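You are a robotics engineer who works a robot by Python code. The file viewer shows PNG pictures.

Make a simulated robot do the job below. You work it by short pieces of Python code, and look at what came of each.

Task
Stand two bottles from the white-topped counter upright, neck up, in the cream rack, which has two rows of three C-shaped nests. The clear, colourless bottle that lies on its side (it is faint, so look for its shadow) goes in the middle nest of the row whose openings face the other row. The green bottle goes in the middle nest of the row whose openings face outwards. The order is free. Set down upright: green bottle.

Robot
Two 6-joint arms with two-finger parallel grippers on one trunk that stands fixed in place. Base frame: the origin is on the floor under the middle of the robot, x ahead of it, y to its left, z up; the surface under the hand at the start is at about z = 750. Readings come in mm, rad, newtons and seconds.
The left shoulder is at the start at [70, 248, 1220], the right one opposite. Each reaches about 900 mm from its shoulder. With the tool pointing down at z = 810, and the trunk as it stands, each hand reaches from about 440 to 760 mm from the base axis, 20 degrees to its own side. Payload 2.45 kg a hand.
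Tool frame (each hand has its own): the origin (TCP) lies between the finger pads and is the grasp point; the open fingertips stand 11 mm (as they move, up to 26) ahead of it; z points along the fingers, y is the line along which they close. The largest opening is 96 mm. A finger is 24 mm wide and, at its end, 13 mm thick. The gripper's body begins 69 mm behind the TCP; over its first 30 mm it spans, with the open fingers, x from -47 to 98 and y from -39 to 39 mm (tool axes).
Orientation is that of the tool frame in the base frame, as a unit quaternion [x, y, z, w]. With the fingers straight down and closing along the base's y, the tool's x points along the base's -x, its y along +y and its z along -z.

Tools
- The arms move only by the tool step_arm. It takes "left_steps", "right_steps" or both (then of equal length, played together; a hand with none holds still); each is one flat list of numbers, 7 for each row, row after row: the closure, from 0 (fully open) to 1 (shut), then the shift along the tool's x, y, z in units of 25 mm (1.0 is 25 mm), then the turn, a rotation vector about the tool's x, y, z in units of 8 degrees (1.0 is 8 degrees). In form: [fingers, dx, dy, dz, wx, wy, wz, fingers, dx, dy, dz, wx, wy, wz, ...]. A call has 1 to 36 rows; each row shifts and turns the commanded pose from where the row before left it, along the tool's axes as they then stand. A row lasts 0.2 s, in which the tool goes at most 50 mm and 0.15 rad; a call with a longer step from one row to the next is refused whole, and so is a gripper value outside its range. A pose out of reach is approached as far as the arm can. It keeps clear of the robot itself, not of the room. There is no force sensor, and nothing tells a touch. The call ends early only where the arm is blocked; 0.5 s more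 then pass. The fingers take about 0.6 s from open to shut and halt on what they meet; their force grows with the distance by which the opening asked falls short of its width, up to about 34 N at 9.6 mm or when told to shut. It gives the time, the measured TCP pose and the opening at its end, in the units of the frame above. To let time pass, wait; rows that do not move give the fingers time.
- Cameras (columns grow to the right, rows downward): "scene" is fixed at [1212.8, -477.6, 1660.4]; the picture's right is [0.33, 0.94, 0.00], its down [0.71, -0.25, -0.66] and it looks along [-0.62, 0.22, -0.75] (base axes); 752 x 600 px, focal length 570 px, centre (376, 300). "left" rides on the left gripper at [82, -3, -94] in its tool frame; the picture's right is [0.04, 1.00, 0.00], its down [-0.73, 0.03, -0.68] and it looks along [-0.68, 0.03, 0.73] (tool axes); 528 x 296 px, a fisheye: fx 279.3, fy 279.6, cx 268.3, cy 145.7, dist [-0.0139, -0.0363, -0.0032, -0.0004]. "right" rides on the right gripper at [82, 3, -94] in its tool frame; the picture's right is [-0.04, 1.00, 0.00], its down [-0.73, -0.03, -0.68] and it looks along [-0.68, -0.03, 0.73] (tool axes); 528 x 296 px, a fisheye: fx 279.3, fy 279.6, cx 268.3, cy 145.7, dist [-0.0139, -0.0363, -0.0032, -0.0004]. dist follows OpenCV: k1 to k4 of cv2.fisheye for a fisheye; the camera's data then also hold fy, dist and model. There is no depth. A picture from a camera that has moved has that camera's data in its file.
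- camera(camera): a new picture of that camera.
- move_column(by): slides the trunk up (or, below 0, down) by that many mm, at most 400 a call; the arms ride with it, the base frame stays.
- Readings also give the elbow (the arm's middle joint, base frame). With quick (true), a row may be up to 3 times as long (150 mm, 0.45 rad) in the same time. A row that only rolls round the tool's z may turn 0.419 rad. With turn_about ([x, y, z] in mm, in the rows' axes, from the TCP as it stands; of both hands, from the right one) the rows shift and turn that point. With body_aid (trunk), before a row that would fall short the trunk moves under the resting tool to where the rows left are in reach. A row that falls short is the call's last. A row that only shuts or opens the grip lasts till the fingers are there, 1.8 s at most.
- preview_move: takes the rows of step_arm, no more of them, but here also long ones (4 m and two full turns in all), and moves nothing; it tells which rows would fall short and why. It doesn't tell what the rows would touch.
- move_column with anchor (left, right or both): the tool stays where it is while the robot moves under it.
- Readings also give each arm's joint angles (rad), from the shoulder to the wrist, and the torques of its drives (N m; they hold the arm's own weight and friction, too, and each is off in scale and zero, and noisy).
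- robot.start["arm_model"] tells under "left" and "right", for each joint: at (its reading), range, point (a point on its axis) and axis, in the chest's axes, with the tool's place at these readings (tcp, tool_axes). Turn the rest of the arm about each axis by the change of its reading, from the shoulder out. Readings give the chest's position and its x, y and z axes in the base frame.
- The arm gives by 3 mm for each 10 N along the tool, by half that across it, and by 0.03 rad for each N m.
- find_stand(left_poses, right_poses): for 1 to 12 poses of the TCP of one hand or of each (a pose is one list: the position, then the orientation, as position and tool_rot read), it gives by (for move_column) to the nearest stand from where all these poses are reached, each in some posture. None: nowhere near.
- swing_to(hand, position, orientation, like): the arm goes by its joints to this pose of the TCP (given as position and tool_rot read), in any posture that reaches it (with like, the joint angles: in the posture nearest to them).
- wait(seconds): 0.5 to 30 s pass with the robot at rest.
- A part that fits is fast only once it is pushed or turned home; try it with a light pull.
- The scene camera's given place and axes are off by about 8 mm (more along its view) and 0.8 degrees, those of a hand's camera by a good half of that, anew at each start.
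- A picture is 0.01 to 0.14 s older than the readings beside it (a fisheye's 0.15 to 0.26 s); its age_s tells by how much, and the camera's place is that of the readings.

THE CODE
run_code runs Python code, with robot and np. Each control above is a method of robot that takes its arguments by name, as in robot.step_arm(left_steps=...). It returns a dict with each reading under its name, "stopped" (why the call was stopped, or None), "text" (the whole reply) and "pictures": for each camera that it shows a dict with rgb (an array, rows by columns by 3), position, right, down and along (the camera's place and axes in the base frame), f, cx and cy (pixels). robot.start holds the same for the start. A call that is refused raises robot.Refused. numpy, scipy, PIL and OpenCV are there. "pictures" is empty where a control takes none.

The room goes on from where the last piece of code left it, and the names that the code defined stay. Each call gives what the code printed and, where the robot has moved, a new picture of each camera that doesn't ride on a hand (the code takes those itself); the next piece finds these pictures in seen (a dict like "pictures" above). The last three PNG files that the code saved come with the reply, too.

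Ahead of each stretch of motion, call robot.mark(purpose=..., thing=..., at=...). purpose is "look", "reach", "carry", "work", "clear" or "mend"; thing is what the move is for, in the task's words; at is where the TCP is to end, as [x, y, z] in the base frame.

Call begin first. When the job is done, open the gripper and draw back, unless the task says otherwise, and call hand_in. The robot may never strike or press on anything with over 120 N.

Request:
begin()

```text
The code runs in /workdir/runs/start0.
time_s: 0.0
left_position: [680.0, 247.5, 1051.2]
left_tool_rot: [0.0, 1.0, 0.0, 0.001]
left_width: 96.0
left_joint angles: [2.168, 0.002, 0.0, 1.18, 0.0, -0.981, -0.002]
left_joint torques: [23.55, 0.7, -0.79, -6.79, -0.3, -0.08, -0.41]
left_elbow: [398.5, 248.7, 1405.2]
right_position: [400.6, -469.8, 1051.4]
right_tool_rot: [-0.001, 1.0, 0.0, -0.001]
right_width: 95.7
right_joint angles: [2.964, 1.154, 0.0, 2.114, 1.84, 1.204, -2.613]
right_joint torques: [11.11, -22.46, 0.22, -1.31, -0.02, -0.05, -0.01]
right_elbow: [129.4, -592.1, 1363.5]
trunk travel left (down, up): [-704.0, 136.0]
chest position: [4.1, -2.4, 1218.9]
chest axes: [[1.0, 0.0002, -0.0036], [-0.0002, 1.0, 0.0015], [0.0036, -0.0015, 1.0]]
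at 0 s; pictures: scene
```

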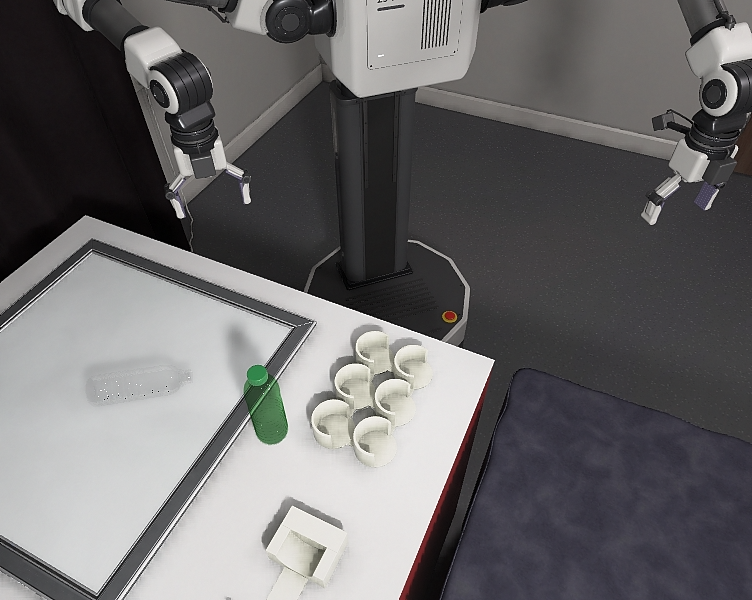

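```python
from PIL import Image
import cv2, json
print({k:(v if k not in('pictures',) else None) for k,v in robot.start.items()})
S=robot.start['pictures']['scene']
print({k:v for k,v in S.items() if k!='rgb'})
im=Image.fromarray(S['rgb'])
im.crop((60,300,460,520)).resize((1600,880),Image.LANCZOS).save('a.png')
R=robot.camera(camera='right'); L=robot.camera(camera='left')
print(R['text'])
print({k:v for k,v in R['pictures']['right'].items() if k!='rgb'})
Image.fromarray(R['pictures']['right']['rgb']).resize((1584,888),Image.LANCZOS).save('r.png')
Image.fromarray(L['pictures']['left']['rgb']).resize((1584,888),Image.LANCZOS).save('l.png')
```

```text
{'stopped': None, 'text': 'time_s: 0.0\nleft_position: [680.0, 247.5, 1051.2]\nleft_tool_rot: [0.0, 1.0, 0.0, 0.001]\nleft_width: 96.0\nleft_joint angles: [2.168, 0.002, 0.0, 1.18, 0.0, -0.981, -0.002]\nleft_joint torques: [23.55, 0.7, -0.79, -6.79, -0.3, -0.08, -0.41]\nleft_elbow: [398.5, 248.7, 1405.2]\nright_position: [400.6, -469.8, 1051.4]\nright_tool_rot: [-0.001, 1.0, 0.0, -0.001]\nright_width: 95.7\nright_joint angles: [2.964, 1.154, 0.0, 2.114, 1.84, 1.204, -2.613]\nright_joint torques: [11.11, -22.46, 0.22, -1.31, -0.02, -0.05, -0.01]\nright_elbow: [129.4, -592.1, 1363.5]\ntrunk travel left (down, up): [-704.0, 136.0]\nchest position: [4.1, -2.4, 1218.9]\nchest axes: [[1.0, 0.0002, -0.0036], [-0.0002, 1.0, 0.0015], [0.0036, -0.0015, 1.0]]', 'time_s': 0.0, 'left_position': [680.0, 247.5, 1051.2], 'left_tool_rot': [0.0, 1.0, 0.0, 0.001], 'left_width': 96.0, 'left_joint angles': [2.168, 0.002, 0.0, 1.18, 0.0, -0.981, -0.002], 'left_joint torques': [23.55, 0.7, -0.79, -6.79, -0.3, -0.08, -0.41], 'left_elbow': [398.5, 248.7, 1405.2], 'right_position': [400.6, -469.8, 1051.4], 'right_tool_rot': [-0.001, 1.0, 0.0, -0.001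], 'right_width': 95.7, 'right_joint angles': [2.964, 1.154, 0.0, 2.114, 1.84, 1.204, -2.613], 'right_joint torques': [11.11, -22.46, 0.22, -1.31, -0.02, -0.05, -0.01], 'right_elbow': [129.4, -592.1, 1363.5], 'trunk travel left (down, up)': [-704.0, 136.0], 'chest position': [4.1, -2.4, 1218.9], 'chest axes': [[1.0, 0.0002, -0.0036], [-0.0002, 1.0, 0.0015], [0.0036, -0.0015, 1.0]], 'pictures': None, 'arm_model': {'left': {'at': [2.16752, 0.00122, 0.0, 1.18037, 0.0, -0.98157, -0.00105], 'range': [[-1.15192, 2.96706], [-0.40143, 2.56563], [0.0, 0.0], [0.03491, 2.51327], [-2.86234, 2.86234], [-2.00713, 2.00713], [-3.00197, 3.00197]], 'point': [[65.6, 177.7, 0.2], [65.6, 250.0, 0.1], [158.6, 250.2, 63.8], [393.1, 250.7, 186.9], [493.4, 250.8, 158.2], [670.4, 250.7, 42.2], [670.9, 250.6, -12.8]], 'axis': [[0.0, -1.0, 0.0015], [-0.565, 0.0012, 0.8251], [0.0, 0.0, 0.0], [-0.001, 1.0, -0.0021], [-0.8365, 0.0003, 0.548], [0.001, -1.0, 0.0022], [-0.0093, 0.0022, 1.0]], 'slides': [False, False, False, False, False, False, False], 'tcp': [672.3, 250.2, -164.3], 'tool_axes': [[-1.0, 0.0, -0.0093], [0.0, 1.0, -0.0022], [0.0093, -0.0022, -1.0]]}, 'right': {'at': [2.96392, 1.15419, 0.0, 2.11324, 1.83975, 1.20358, -2.61223], 'range': [[-1.15192, 2.96706], [-0.40143, 2.56563], [0.0, 0.0], [0.03491, 2.51327], [-2.86234, 2.86234], [-2.00713, 2.00713], [-3.00197, 3.00197]], 'point': [[65.5, -174.1, 0.7], [65.5, -246.5, 0.9], [73.4, -349.5, 45.9], [122.4, -589.9, 145.8], [220.4, -567.2, 118.3], [391.3, -467.4, 43.2], [391.6, -467.5, -11.8]], 'axis': [[0.0, -1.0, 0.0015], [0.9849, -0.0003, -0.1731], [0.0, 0.0, 0.0], [0.1583, 0.406, 0.9001], [0.8073, 0.4716, -0.3547], [-0.5059, 0.8626, -0.0048], [0.0063, -0.0019, -1.0]], 'slides': [False, False, False, False, False, False, False], 'tcp': [392.6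, -467.8, -163.4], 'tool_axes': [[-1.0, -0.0012, -0.0063], [-0.0012, 1.0, -0.0019], [0.0063, -0.0019, -1.0]]}}}
{'position': array([1212.8, -477.6, 1660.4]), 'right': array([0.3331, 0.9429, 0.    ]), 'down': array([ 0.7077, -0.25  , -0.6608]), 'along': array([-0.623 ,  0.2201, -0.7506]), 'f': 569.7, 'cx': 376.0, 'cy': 300.0, 'age_s': 0.028}
taken
{'position': array([ 317.6, -467.3, 1146.3]), 'right': array([3.960e-02, 9.993e-01, 5.000e-04]), 'down': array([ 0.7343, -0.0294,  0.6782]), 'along': array([ 0.6777, -0.0264, -0.7349]), 'f': 279.3, 'cx': 268.3, 'cy': 145.7, 'fy': 279.6, 'dist': array([-0.0139, -0.0363, -0.0032, -0.0004]), 'model': 'fisheye', 'age_s': 0.184}
at 0 s; pictures: a.png, r.png, l.png
```

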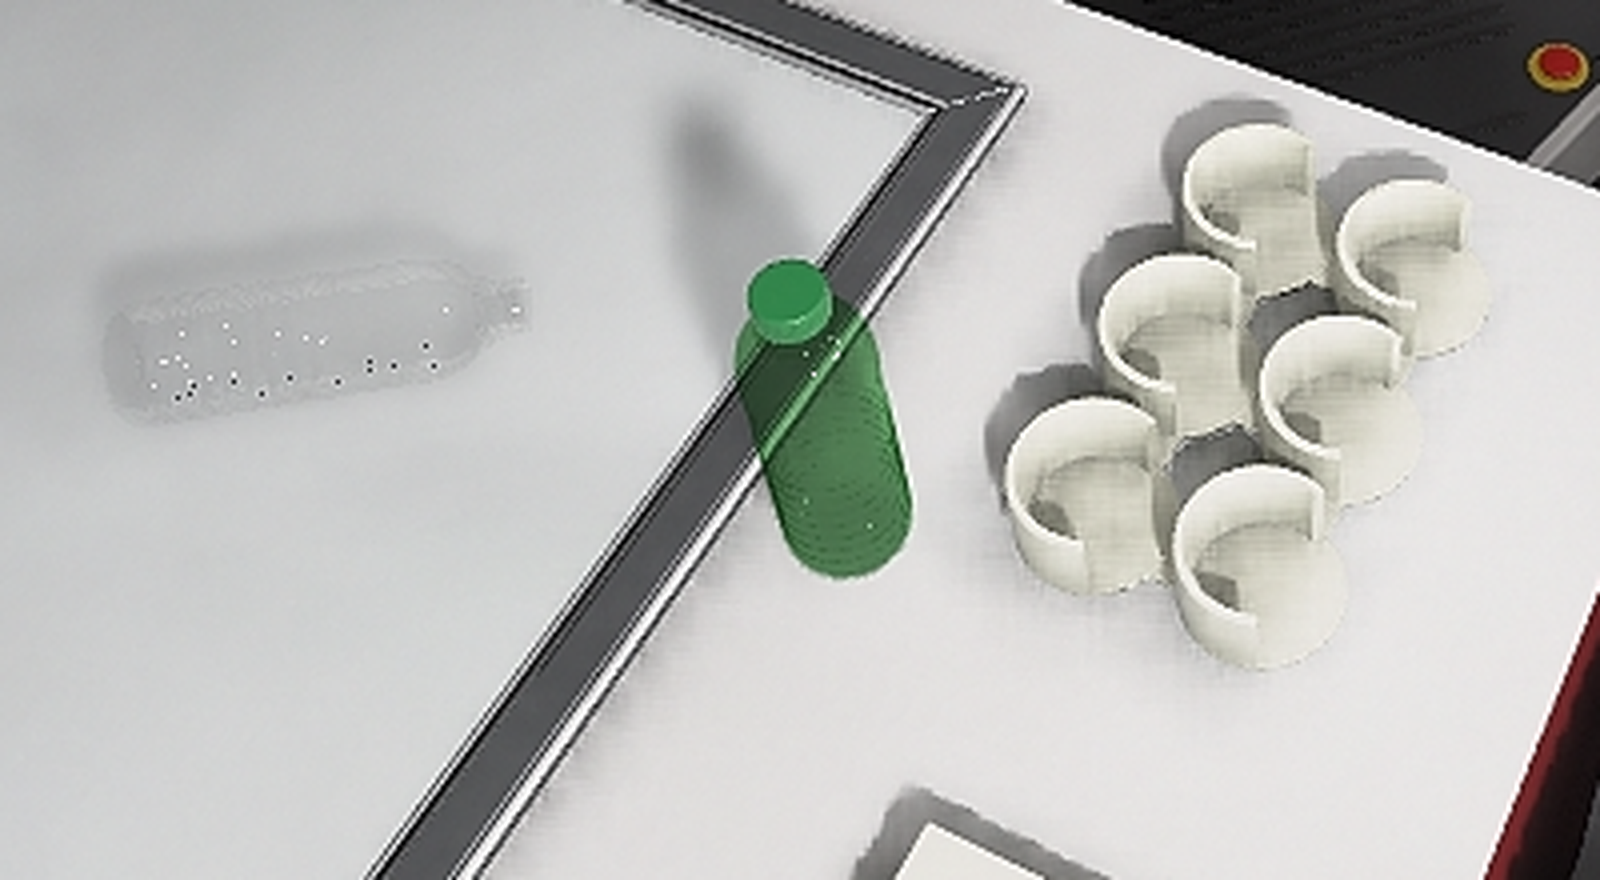

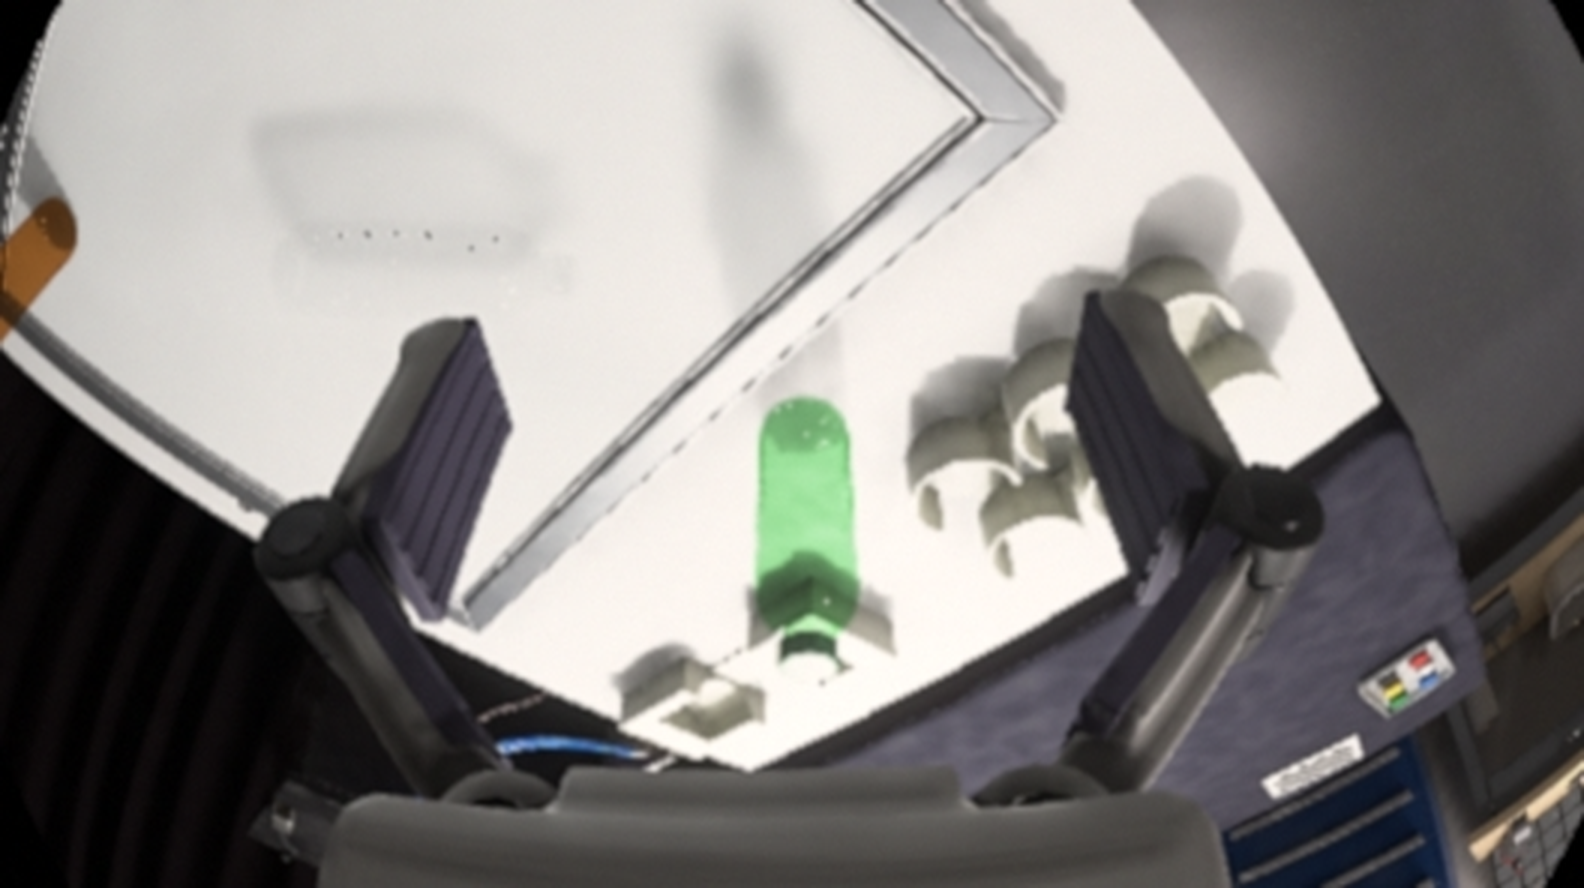

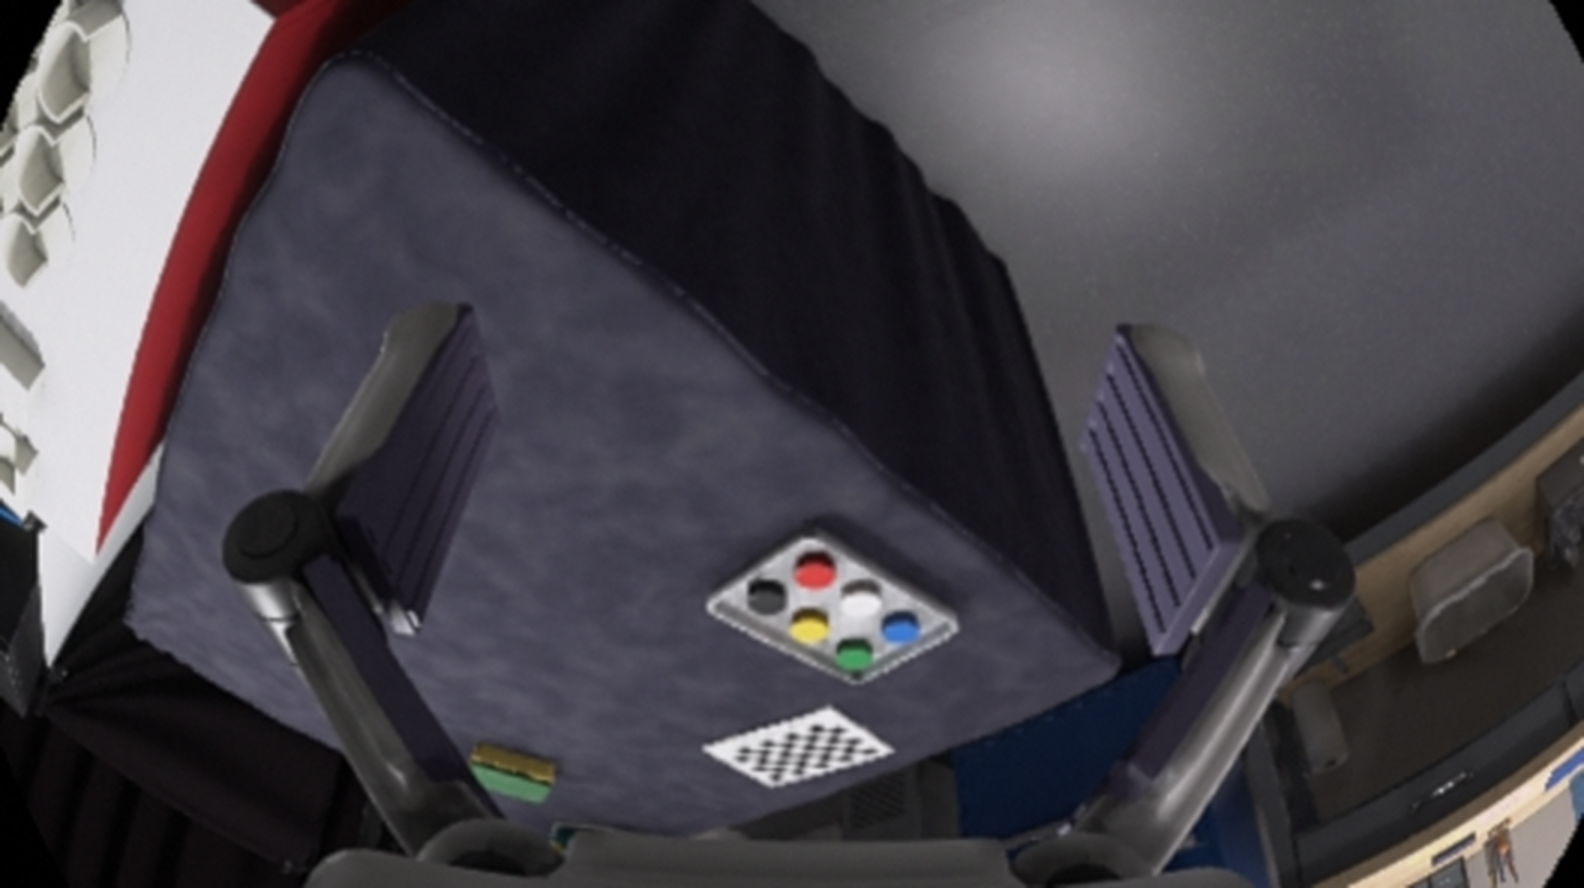

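```python
from scipy.spatial.transform import Rotation as Rot
def ray(P,u,v):
    if P.get('model')=='fisheye':
        K=np.array([[P['f'],0,P['cx']],[0,P['fy'],P['cy']],[0,0,1.]])
        xd=(u-P['cx'])/P['f']; yd=(v-P['cy'])/P['fy']; rd=np.hypot(xd,yd); th=rd; k=P['dist']
        for _ in range(30):
            f=th*(1+k[0]*th**2+k[1]*th**4+k[2]*th**6+k[3]*th**8)-rd
            df=1+3*k[0]*th**2+5*k[1]*th**4+7*k[2]*th**6+9*k[3]*th**8
            th-=f/df
        s=np.sin(th)/max(rd,1e-9); d=np.array([xd*s,yd*s,np.cos(th)])
    else:
        d=np.array([(u-P['cx'])/P['f'],(v-P['cy'])/P['f'],1.])
    d=d[0]*np.array(P['right'])+d[1]*np.array(P['down'])+d[2]*np.array(P['along'])
    return np.array(P['position'],float),d/np.linalg.norm(d)
def proj(P,X):
    X=np.atleast_2d(np.array(X,float))-np.array(P['position'])
    c=np.stack([X@P['right'],X@P['down'],X@P['along']],1)
    if P.get('model')=='fisheye':
        r=np.hypot(c[:,0],c[:,1]); th=np.arctan2(r,c[:,2]); k=P['dist']
        td=th*(1+k[0]*th**2+k[1]*th**4+k[2]*th**6+k[3]*th**8); s=td/np.maximum(r,1e-9)
        return np.stack([P['cx']+P['f']*c[:,0]*s,P['cy']+P['fy']*c[:,1]*s],1)
    return np.stack([P['cx']+P['f']*c[:,0]/c[:,2],P['cy']+P['f']*c[:,1]/c[:,2]],1)
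def onz(P,u,v,z):
    o,d=ray(P,u,v); return o+d*(z-o[2])/d[2]
def tri(*obs):
    A=np.zeros((3,3));b=np.zeros(3);rs=[]
    for P,u,v in obs:
        o,d=ray(P,u,v);M=np.eye(3)-np.outer(d,d);A+=M;b+=M@o;rs.append((o,M))
    X=np.linalg.solve(A,b);return X.round(1),[round(float(np.linalg.norm(M@(X-o))),1) for o,M in rs]
np.set_printoptions(suppress=True,precision=3,linewidth=150)
R0=R['pictures']['right']; L0=L['pictures']['left']
sa=lambda x,y:(S,60+x/4-.5,300+y/4-.5)
ra=lambda x,y:(R0,x/3-.5,y/3-.5)
print('frame outer corner',tri(sa(1025,90),ra(1058,120)))
print('frame inner corner',tri(sa(938,108),ra(980,120)))
print('table corner',tri((S,494,360),ra(1378,402)))
print('green cap',tri(sa(790,290),ra(809,667)))
print('green base',tri(sa(853,520),ra(804,425)))
print('clear mouth',tri(sa(528,305),ra(570,273)))
print('clear bottom',tri(sa(120,370),ra(285,275)))
def crop(P,box,s,name,pts=None,gain=None):
    a=P['rgb'][box[1]:box[3],box[0]:box[2]].astype(float)
    if gain: a=np.clip((a-gain[0])/(gain[1]-gain[0])*255,0,255)
    a=cv2.resize(a.astype(np.uint8),None,fx=s,fy=s,interpolation=cv2.INTER_CUBIC)
    if pts is not None:
        for X,col in pts:
            for u,v in proj(P,X):
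                cv2.circle(a,(int(round((u+.5-box[0])*s)),int(round((v+.5-box[1])*s))),1,col,-1)
    Image.fromarray(a).save(name)
crop(S,(290,315,450,480),8,'a.png')
crop(R0,(60,20,220,120),8,'b.png',gain=(180,245))
crop(S,(70,340,210,420),10,'c.png',gain=(140,220))
```

```text
frame outer corner (array([ 469.4, -345.6,  746.6]), [1.7, 1.7])
frame inner corner (array([ 469.3, -389.5,  750.8]), [3.4, 3.4])
table corner (array([673.6, -40.1, 737.9]), [0.1, 0.1])
green cap (array([ 679.6, -482.6,  922.8]), [2.4, 2.4])
green base (array([ 679.5, -484.2,  740.8]), [1.2, 1.2])
clear mouth (array([ 538. , -602.7,  771.6]), [0.6, 0.6])
clear bottom (array([ 515.3, -781.7,  776.6]), [0.5, 0.5])
at 0 s; pictures: a.png, b.png, c.png
```

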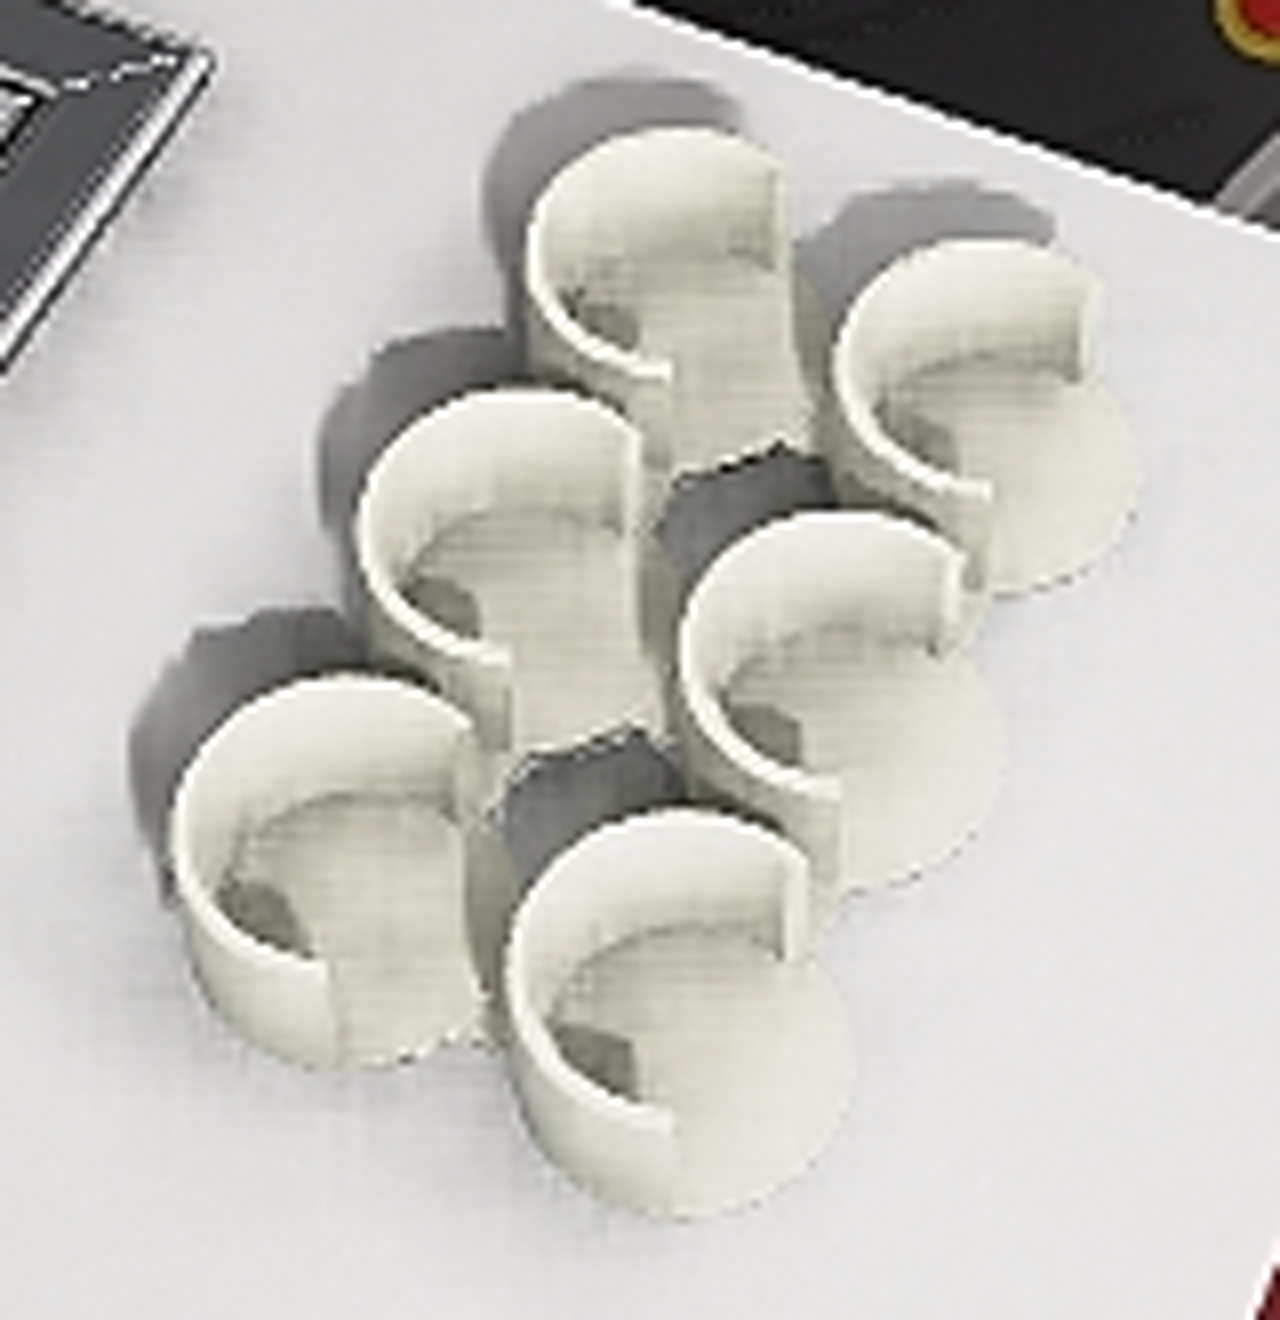

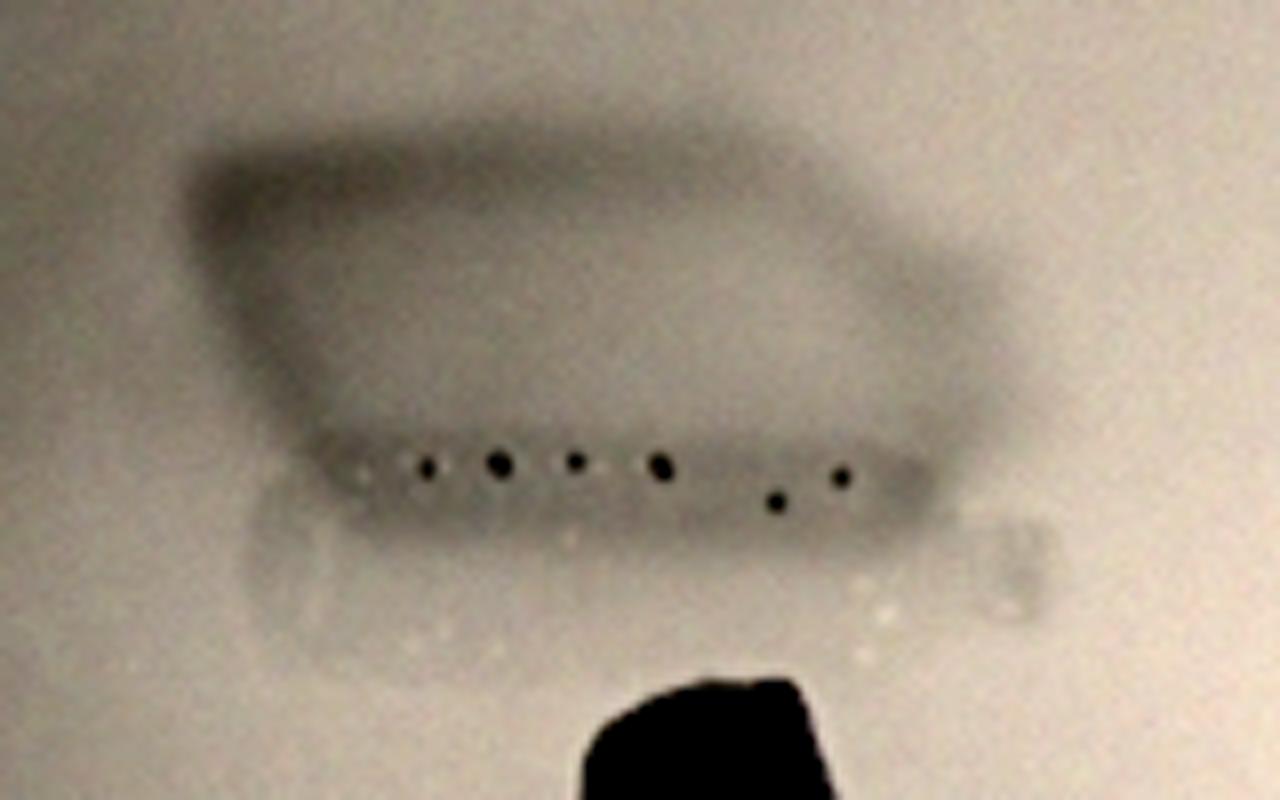

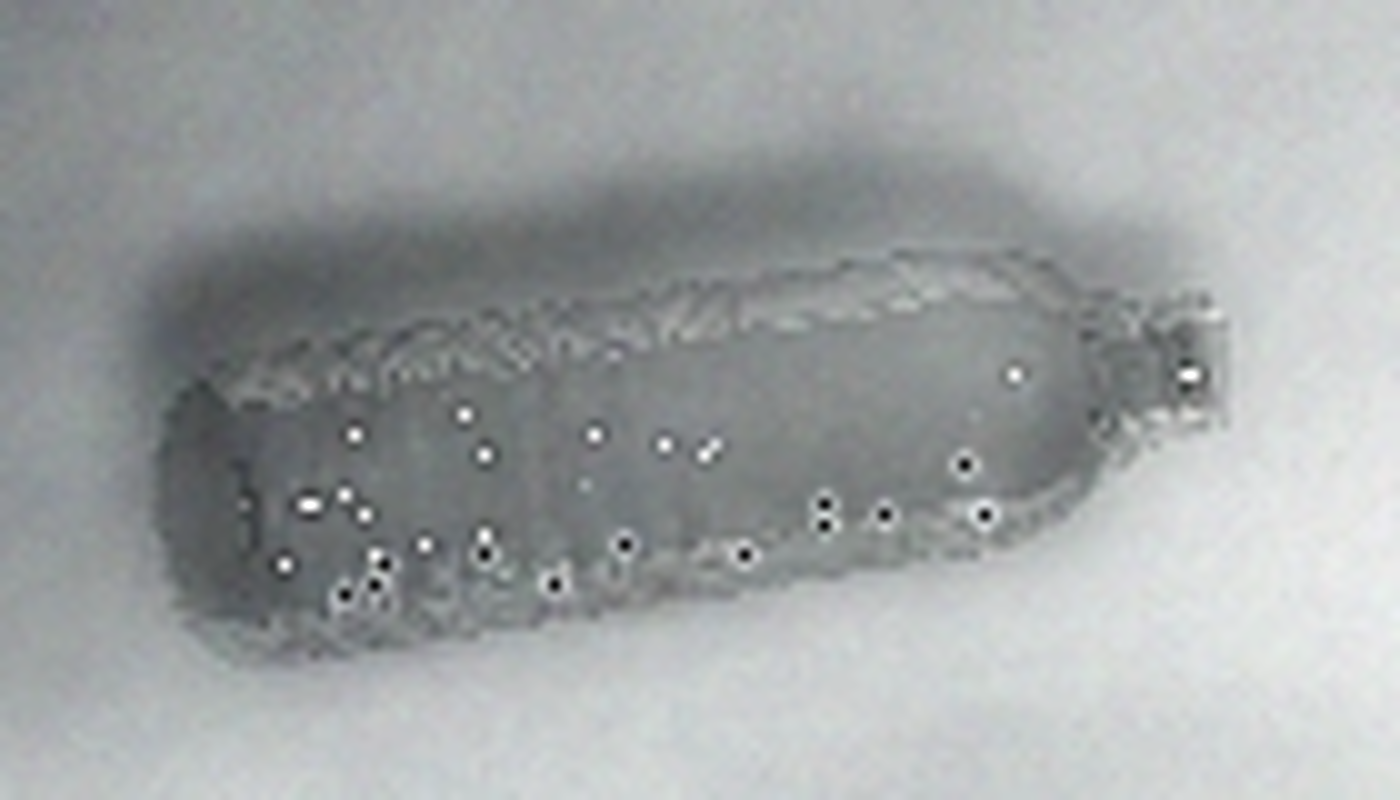

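```python
crop(R0,(280,60,480,220),7,'a.png')
crop(L0,(0,0,100,200),6,'b.png')
tR=np.array(robot.start['right_position']);tL=np.array(robot.start['left_position'])
def fing(t): return np.array([t+[dx,s*48,-11] for s in(-1,1) for dx in(-12,0,12)])
crop(S,(140,130,280,240),6,'c1.png',pts=[(fing(tR),(255,0,0))])
crop(S,(612,130,752,240),6,'c2.png',pts=[(fing(tL),(255,0,0))])
Image.fromarray(np.hstack([np.array(Image.open('c1.png')),np.array(Image.open('c2.png'))])).save('c.png')
```

```text
at 0 s; pictures: c1.png, c2.png, c.png
```

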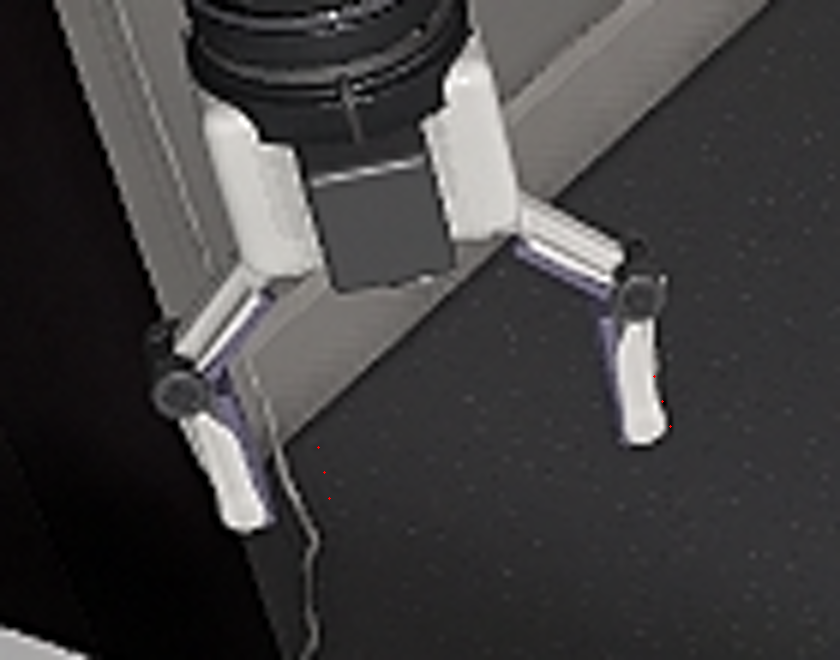

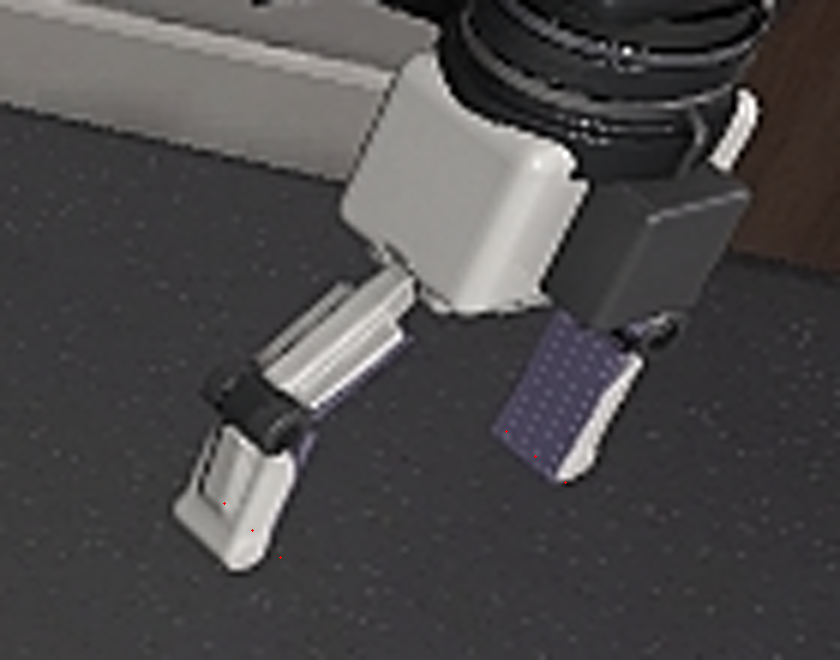

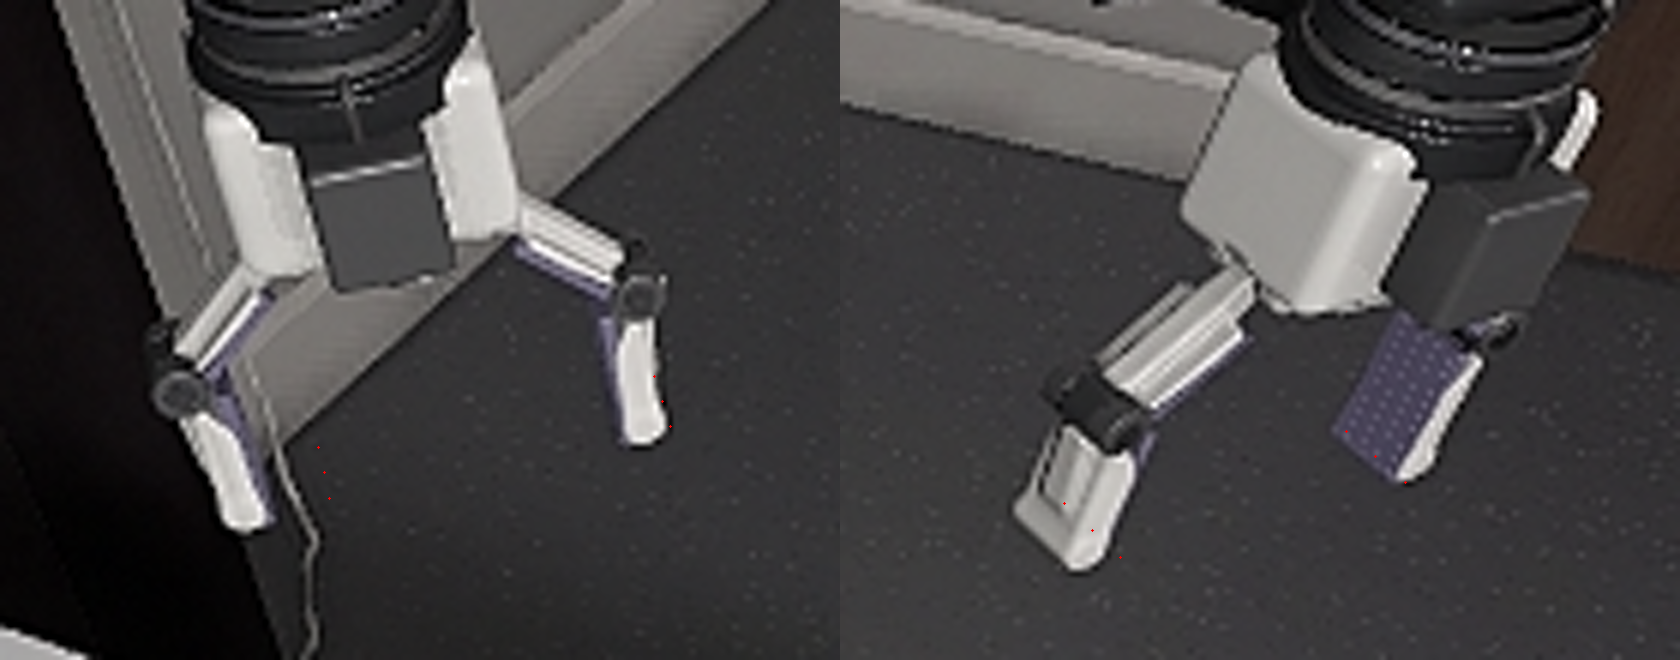

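View /workdir/runs/start0/a.png

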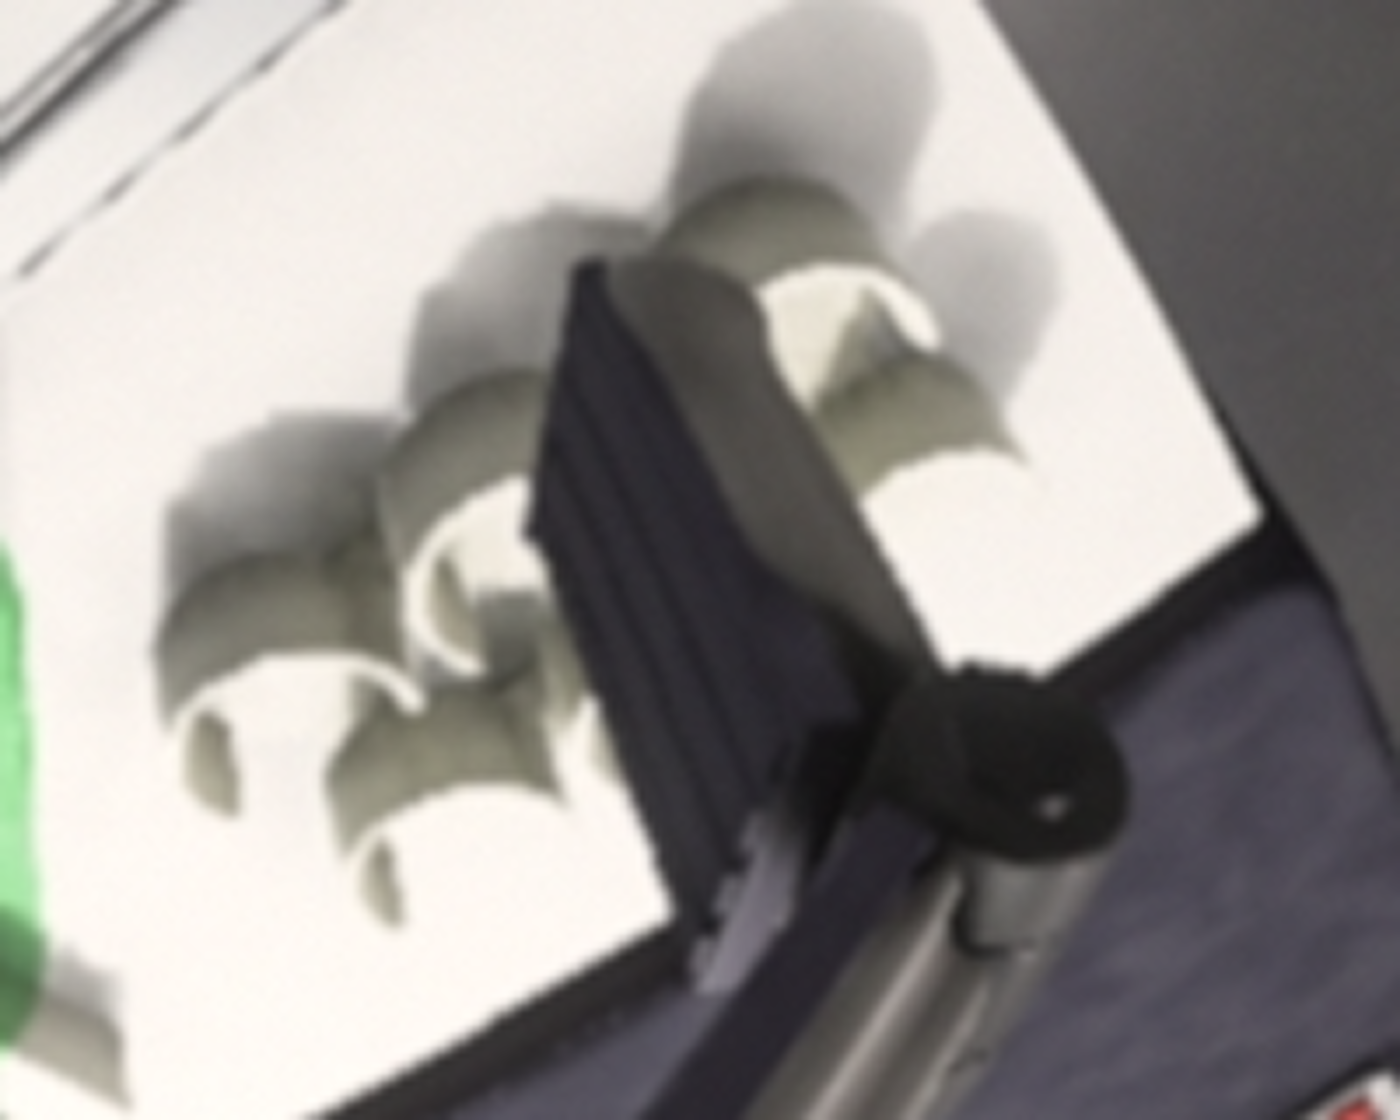

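View /workdir/runs/start0/b.png

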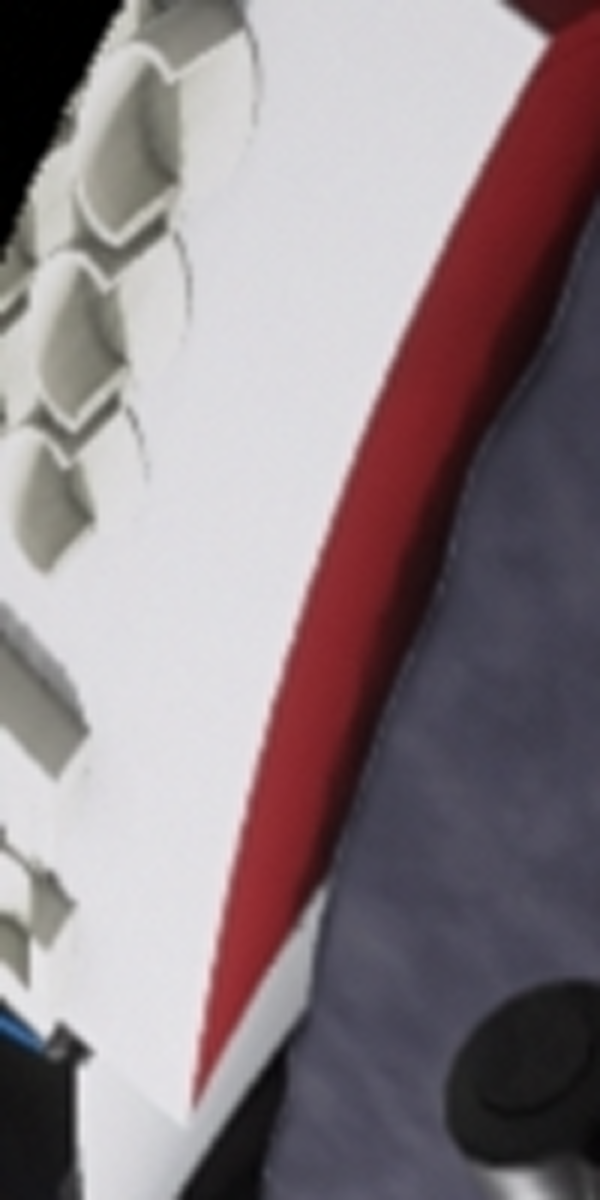

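```python
from scipy.optimize import least_squares
def adj(P,e,Rt=None):
    # e: dpos(3, camera axes), drot(3, camera axes)
    B=np.stack([P['right'],P['down'],P['along']],1).astype(float)
    U,_,Vt=np.linalg.svd(B);B=U@Vt
    Q=dict(P);Q['position']=np.array(P['position'])+B@e[:3];B2=B@Rot.from_rotvec(e[3:6]).as_matrix()
    Q['right'],Q['down'],Q['along']=B2.T;return Q
def cp(box,s,pts): return np.array([[box[0]+(x+.5)/s-.5,box[1]+(y+.5)/s-.5] for x,y in pts])
print('pred fingertips R0',(proj(R0,[tR+[dx,s*48,-11] for s in(-1,1) for dx in(-12,12)])+.5)*3)
print('pred fingertips L0',(proj(L0,[tL+[dx,s*48,-11] for s in(-1,1) for dx in(-12,12)])+.5)*3)
rimS={
(0,0):[(780,172),(740,142),(680,130),(610,145),(560,190),(535,250),(545,305),(590,348),(630,366),(668,370)],
(0,1):[(635,435),(590,405),(520,393),(440,412),(385,462),(364,530),(380,590),(425,635),(470,653),(508,658)],
(0,2):[(468,725),(420,692),(345,678),(260,700),(200,760),(178,835),(195,900),(245,948),(290,964),(325,968)],
(1,0):[(1095,282),(1050,254),(985,243),(910,262),(860,310),(840,370),(855,428),(905,472),(950,487),(990,490)],
(1,1):[(958,558),(910,527),(840,515),(760,537),(705,590),(685,655),(705,725),(750,768),(795,785),(838,790)],
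(1,2):[(803,862),(755,828),(680,813),(595,838),(535,900),(512,975),(530,1045),(580,1093),(625,1110),(668,1118)]}
rimS={k:cp((290,315),8,v) for k,v in rimS.items()}
def circ(p):
    A=np.c_[2*p[:,:2],np.ones(len(p))];s=np.linalg.lstsq(A,(p[:,:2]**2).sum(1),rcond=None)[0];return s[:2],np.sqrt(s[2]+s[:2]@s[:2])
for k,v in rimS.items():
    p=np.array([onz(S,u,w,790) for u,w in v]);c,r=circ(p)
    print(k,c,r,np.degrees(np.arctan2(*(p[[0,-1],:2]-c).T[::-1])))
```

```text
pred fingertips R0 [[ 508.56   324.843]
 [ 543.011  435.339]
 [1111.992  305.238]
 [1086.95   419.179]]
pred fingertips L0 [[ 504.666  300.916]
 [ 529.96   417.301]
 [1119.281  320.987]
 [1083.07   433.066]]
(0, 0) [ 598.709 -263.718] 35.06265545440425 [114.425 -23.676]
(0, 1) [ 659.304 -323.278] 35.59723472604653 [113.336 -22.268]
(0, 2) [ 718.829 -382.967] 35.409040981288896 [112.269 -22.357]
(1, 0) [ 654.772 -206.44 ] 35.38405541074607 [114.1  -22.46]
(1, 1) [ 715.503 -265.687] 35.66693216717971 [113.935 -23.453]
(1, 2) [ 775.355 -325.32 ] 35.517816819161006 [113.314 -23.863]
at 0 s; pictures: none, as the robot has not moved
```

```python
def cdist(P,uv,c,r,z):
    # pixel distance of picks from a projected horizontal circle
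    t=np.linspace(0,2*np.pi,181);q=proj(P,np.c_[c[0]+r*np.cos(t),c[1]+r*np.sin(t),np.full_like(t,z)])
    return pdist(q,uv)
def pdist(q,uv):
    a=q[:-1];d=q[1:]-a;out=[]
    for p in np.atleast_2d(uv):
        s=np.clip(((p-a)*d).sum(1)/(d*d).sum(1),0,1);e=p-(a+d*s[:,None]);i=np.argmin((e*e).sum(1))
        out.append(np.hypot(*e[i])*np.sign(d[i,0]*e[i,1]-d[i,1]*e[i,0]))
    return np.array(out)
cS=lambda p:cp((290,315),8,p); cR=lambda p:cp((280,60),7,p); cL=lambda p:cp((0,0),6,p)
rims=[('S',k,v) for k,v in rimS.items()]+[
('R0',(0,2),cR([(390,675),(340,658),(280,660),(215,690),(178,740)])),
('R0',(0,1),cR([(430,640),(412,595),(430,540),(480,500),(520,485)])),
('R0',(0,0),cR([(905,295),(850,270),(800,275),(765,295)])),
('L0',(1,0),cL([(140,45),(100,85),(78,170),(90,220)])),
('L0',(1,1),cL([(80,252),(45,290),(35,360),(50,405)]))]
ends=[('S',k,s,v[0 if s>0 else -1]) for k,v in rimS.items() for s in(1,-1)]+[
('R0',(0,2),1,cR([(415,705)])[0]),('R0',(0,1),-1,cR([(472,668)])[0]),('R0',(0,0),1,cR([(935,338)])[0]),
('L0',(1,0),1,cL([(170,78)])[0]),('L0',(1,0),-1,cL([(115,243)])[0]),('L0',(1,1),1,cL([(108,287)])[0]),('L0',(1,1),-1,cL([(75,427)])[0]),('L0',(1,2),1,cL([(68,463)])[0])]
bases=[('S',(1,0),cS([(1140,460),(1110,555),(1040,590)])),('S',(1,1),cS([(1005,745),(975,845),(900,885)])),('S',(1,2),cS([(858,1070),(820,1170),(700,1220),(600,1195)])),('S',(0,2),cS([(350,1068),(240,1020)])),
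('R0',(0,2),cR([(180,595),(250,555)])),('R0',(0,1),cR([(420,415),(490,372)])),('R0',(0,0),cR([(700,205),(770,178),(840,200)])),
('L0',(1,0),cL([(245,20),(261,80),(252,140)])),('L0',(1,1),cL([(175,235),(191,290),(188,320)])),('L0',(1,2),cL([(130,408),(147,470)]))]
floors=[('S',(0,2),cS([(240,850),(290,808),(350,795),(440,810)])),('S',(1,2),cS([(560,990),(620,940),(690,927),(770,950)])),('S',(0,1),cS([(420,560),(460,522),(530,508),(610,528)]))]
c3=lambda p:cp((0,0),3,p); c4=lambda p:cp((60,300),4,p)
free={'fo':[('S',c4([(1025,90)])[0]),('R0',c3([(1058,120)])[0])],
'tc':[('S',np.array([494,360.])),('R0',cR([(1263,518)])[0]),('L0',cL([(548,38)])[0])],
'cap':[('S',c4([(790,290)])[0]),('R0',c3([(809,667)])[0])],
'mouth':[('S',cp((70,340),10,[(1215,362)])[0]),('R0',cp((60,20),8,[(1040,570)])[0])],
'bot':[('S',cp((70,340),10,[(212,515)])[0]),('R0',cp((60,20),8,[(288,565)])[0])]}
known=[('S',tR+[12,-49,-11],cp((140,130),6,[(272,522)])[0]),('S',tR+[12,49,-11],cp((140,130),6,[(622,443)])[0]),
('S',tL+[-12,49,-11],cp((612,130),6,[(494,432)])[0]),('S',tL+[12,49,-11],cp((612,130),6,[(553,480)])[0])]
for (dx,s),a,b in zip([(-12,-1),(12,-1),(-12,1),(12,1)],c3([(472,320),(510,425),(1092,293),(1068,405)]),c3([(470,305),(497,418),(1120,325),(1080,435)])):
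    known+=[('R0',tR+[dx,s*49.5,-11],a),('L0',tL+[dx,s*49.5,-11],b)]
cams={'S':S,'R0':R0,'L0':L0}
def nest(p,k):
    a=p[2];return p[:2]+k[0]*p[4]*np.array([np.cos(a),np.sin(a)])+(k[1]-1)*p[3]*np.array([np.sin(a),-np.cos(a)])
def getcams(x):
    return {n:adj(P,x[{'S':0,'R':6,'L':12}[n[0]]:][:6]) for n,P in cams.items()}
def res(x):
    C=getcams(x);p=x[18:29];r=[x[0:3]/[6,6,10],x[3:6]/.01,x[6:9]/3.5,x[9:12]/.006,x[12:15]/3.5,x[15:18]/.006]
    # p: cx,cy,yaw,pitch,rowgap,rmid,halfwall,ztop,ztab,floor,ang
    for n,k,uv in rims:r.append(cdist(C[n],uv,nest(p,k),p[5],p[7])/.6)
    for n,k,uv in bases:r.append(cdist(C[n],uv,nest(p,k),p[5]+p[6],p[8])/.8)
    for n,k,uv in floors:r.append(cdist(C[n],uv,nest(p,k),p[5]-p[6],p[8]+p[9])/.8)
    for n,k,s,uv in ends:
        a=p[2]+s*p[10];r.append((proj(C[n],np.r_[nest(p,k)+p[5]*np.array([np.cos(a),np.sin(a)]),p[7]])[0]-uv)/1.)
    for i,(f,o) in enumerate(free.items()):
        X=x[29+3*i:32+3*i]
        for n,uv in o:r.append((proj(C[n],X)[0]-uv)/1.)
        if f=='tc':r.append([(X[2]-p[8])/.5])
    for n,X,uv in known:r.append((proj(C[n],X)[0]-uv)/(1. if n=='S' else 2.5))
    r.append([(p[6]-2)/.5])
    return np.concatenate(r)
x0=np.r_[np.zeros(18),659,-323,np.pi/4,85,80,35,2,790,740,3,1.19,469,-345,746,674,-40,738,680,-483,923,538,-603,772,515,-782,776]
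sol=least_squares(res,x0,loss='soft_l1',x_scale='jac');x=sol.x
sd=np.sqrt(np.diag(np.linalg.inv(sol.jac.T@sol.jac)))
print(sol.cost,len(sol.fun));print(x[:18].reshape(3,6));print(x[18:29]);print(sd[18:29]);print(x[29:].reshape(-1,3));print(nest(x[18:],(0,1)),nest(x[18:],(1,1)))
C=getcams(x)
print('green base',tri((C['S'],*sa(853,520)[1:]),(C['R0'],*ra(804,425)[1:])))
crop(S,(230,355,300,455),10,'a.png');crop(R0,(230,120,310,240),8,'b.png')
```

```text
26.150811943295345 227
[[ 7.675 -1.604 11.821  0.005  0.001  0.007]
 [ 3.886  1.495  0.594 -0.001  0.007  0.006]
 [ 2.631 -0.654  3.052  0.001  0.002  0.001]]
[ 650.699 -311.761    0.786   84.52    80.339   35.394    1.99   787.452  747.782   -5.169    1.206]
[1.345 1.271 0.004 0.3   0.555 0.184 0.412 1.754 2.058 1.414 0.016]
[[ 469.524 -336.995  753.808]
 [ 672.     -34.23   747.688]
 [ 676.204 -473.342  927.196]
 [ 535.154 -590.608  780.692]
 [ 510.384 -762.632  784.934]]
[ 650.699 -311.761] [ 707.474 -254.921]
green base (array([ 675.4, -474.4,  748.5]), [0.7, 0.7])
at 0 s; pictures: a.png, b.png
```

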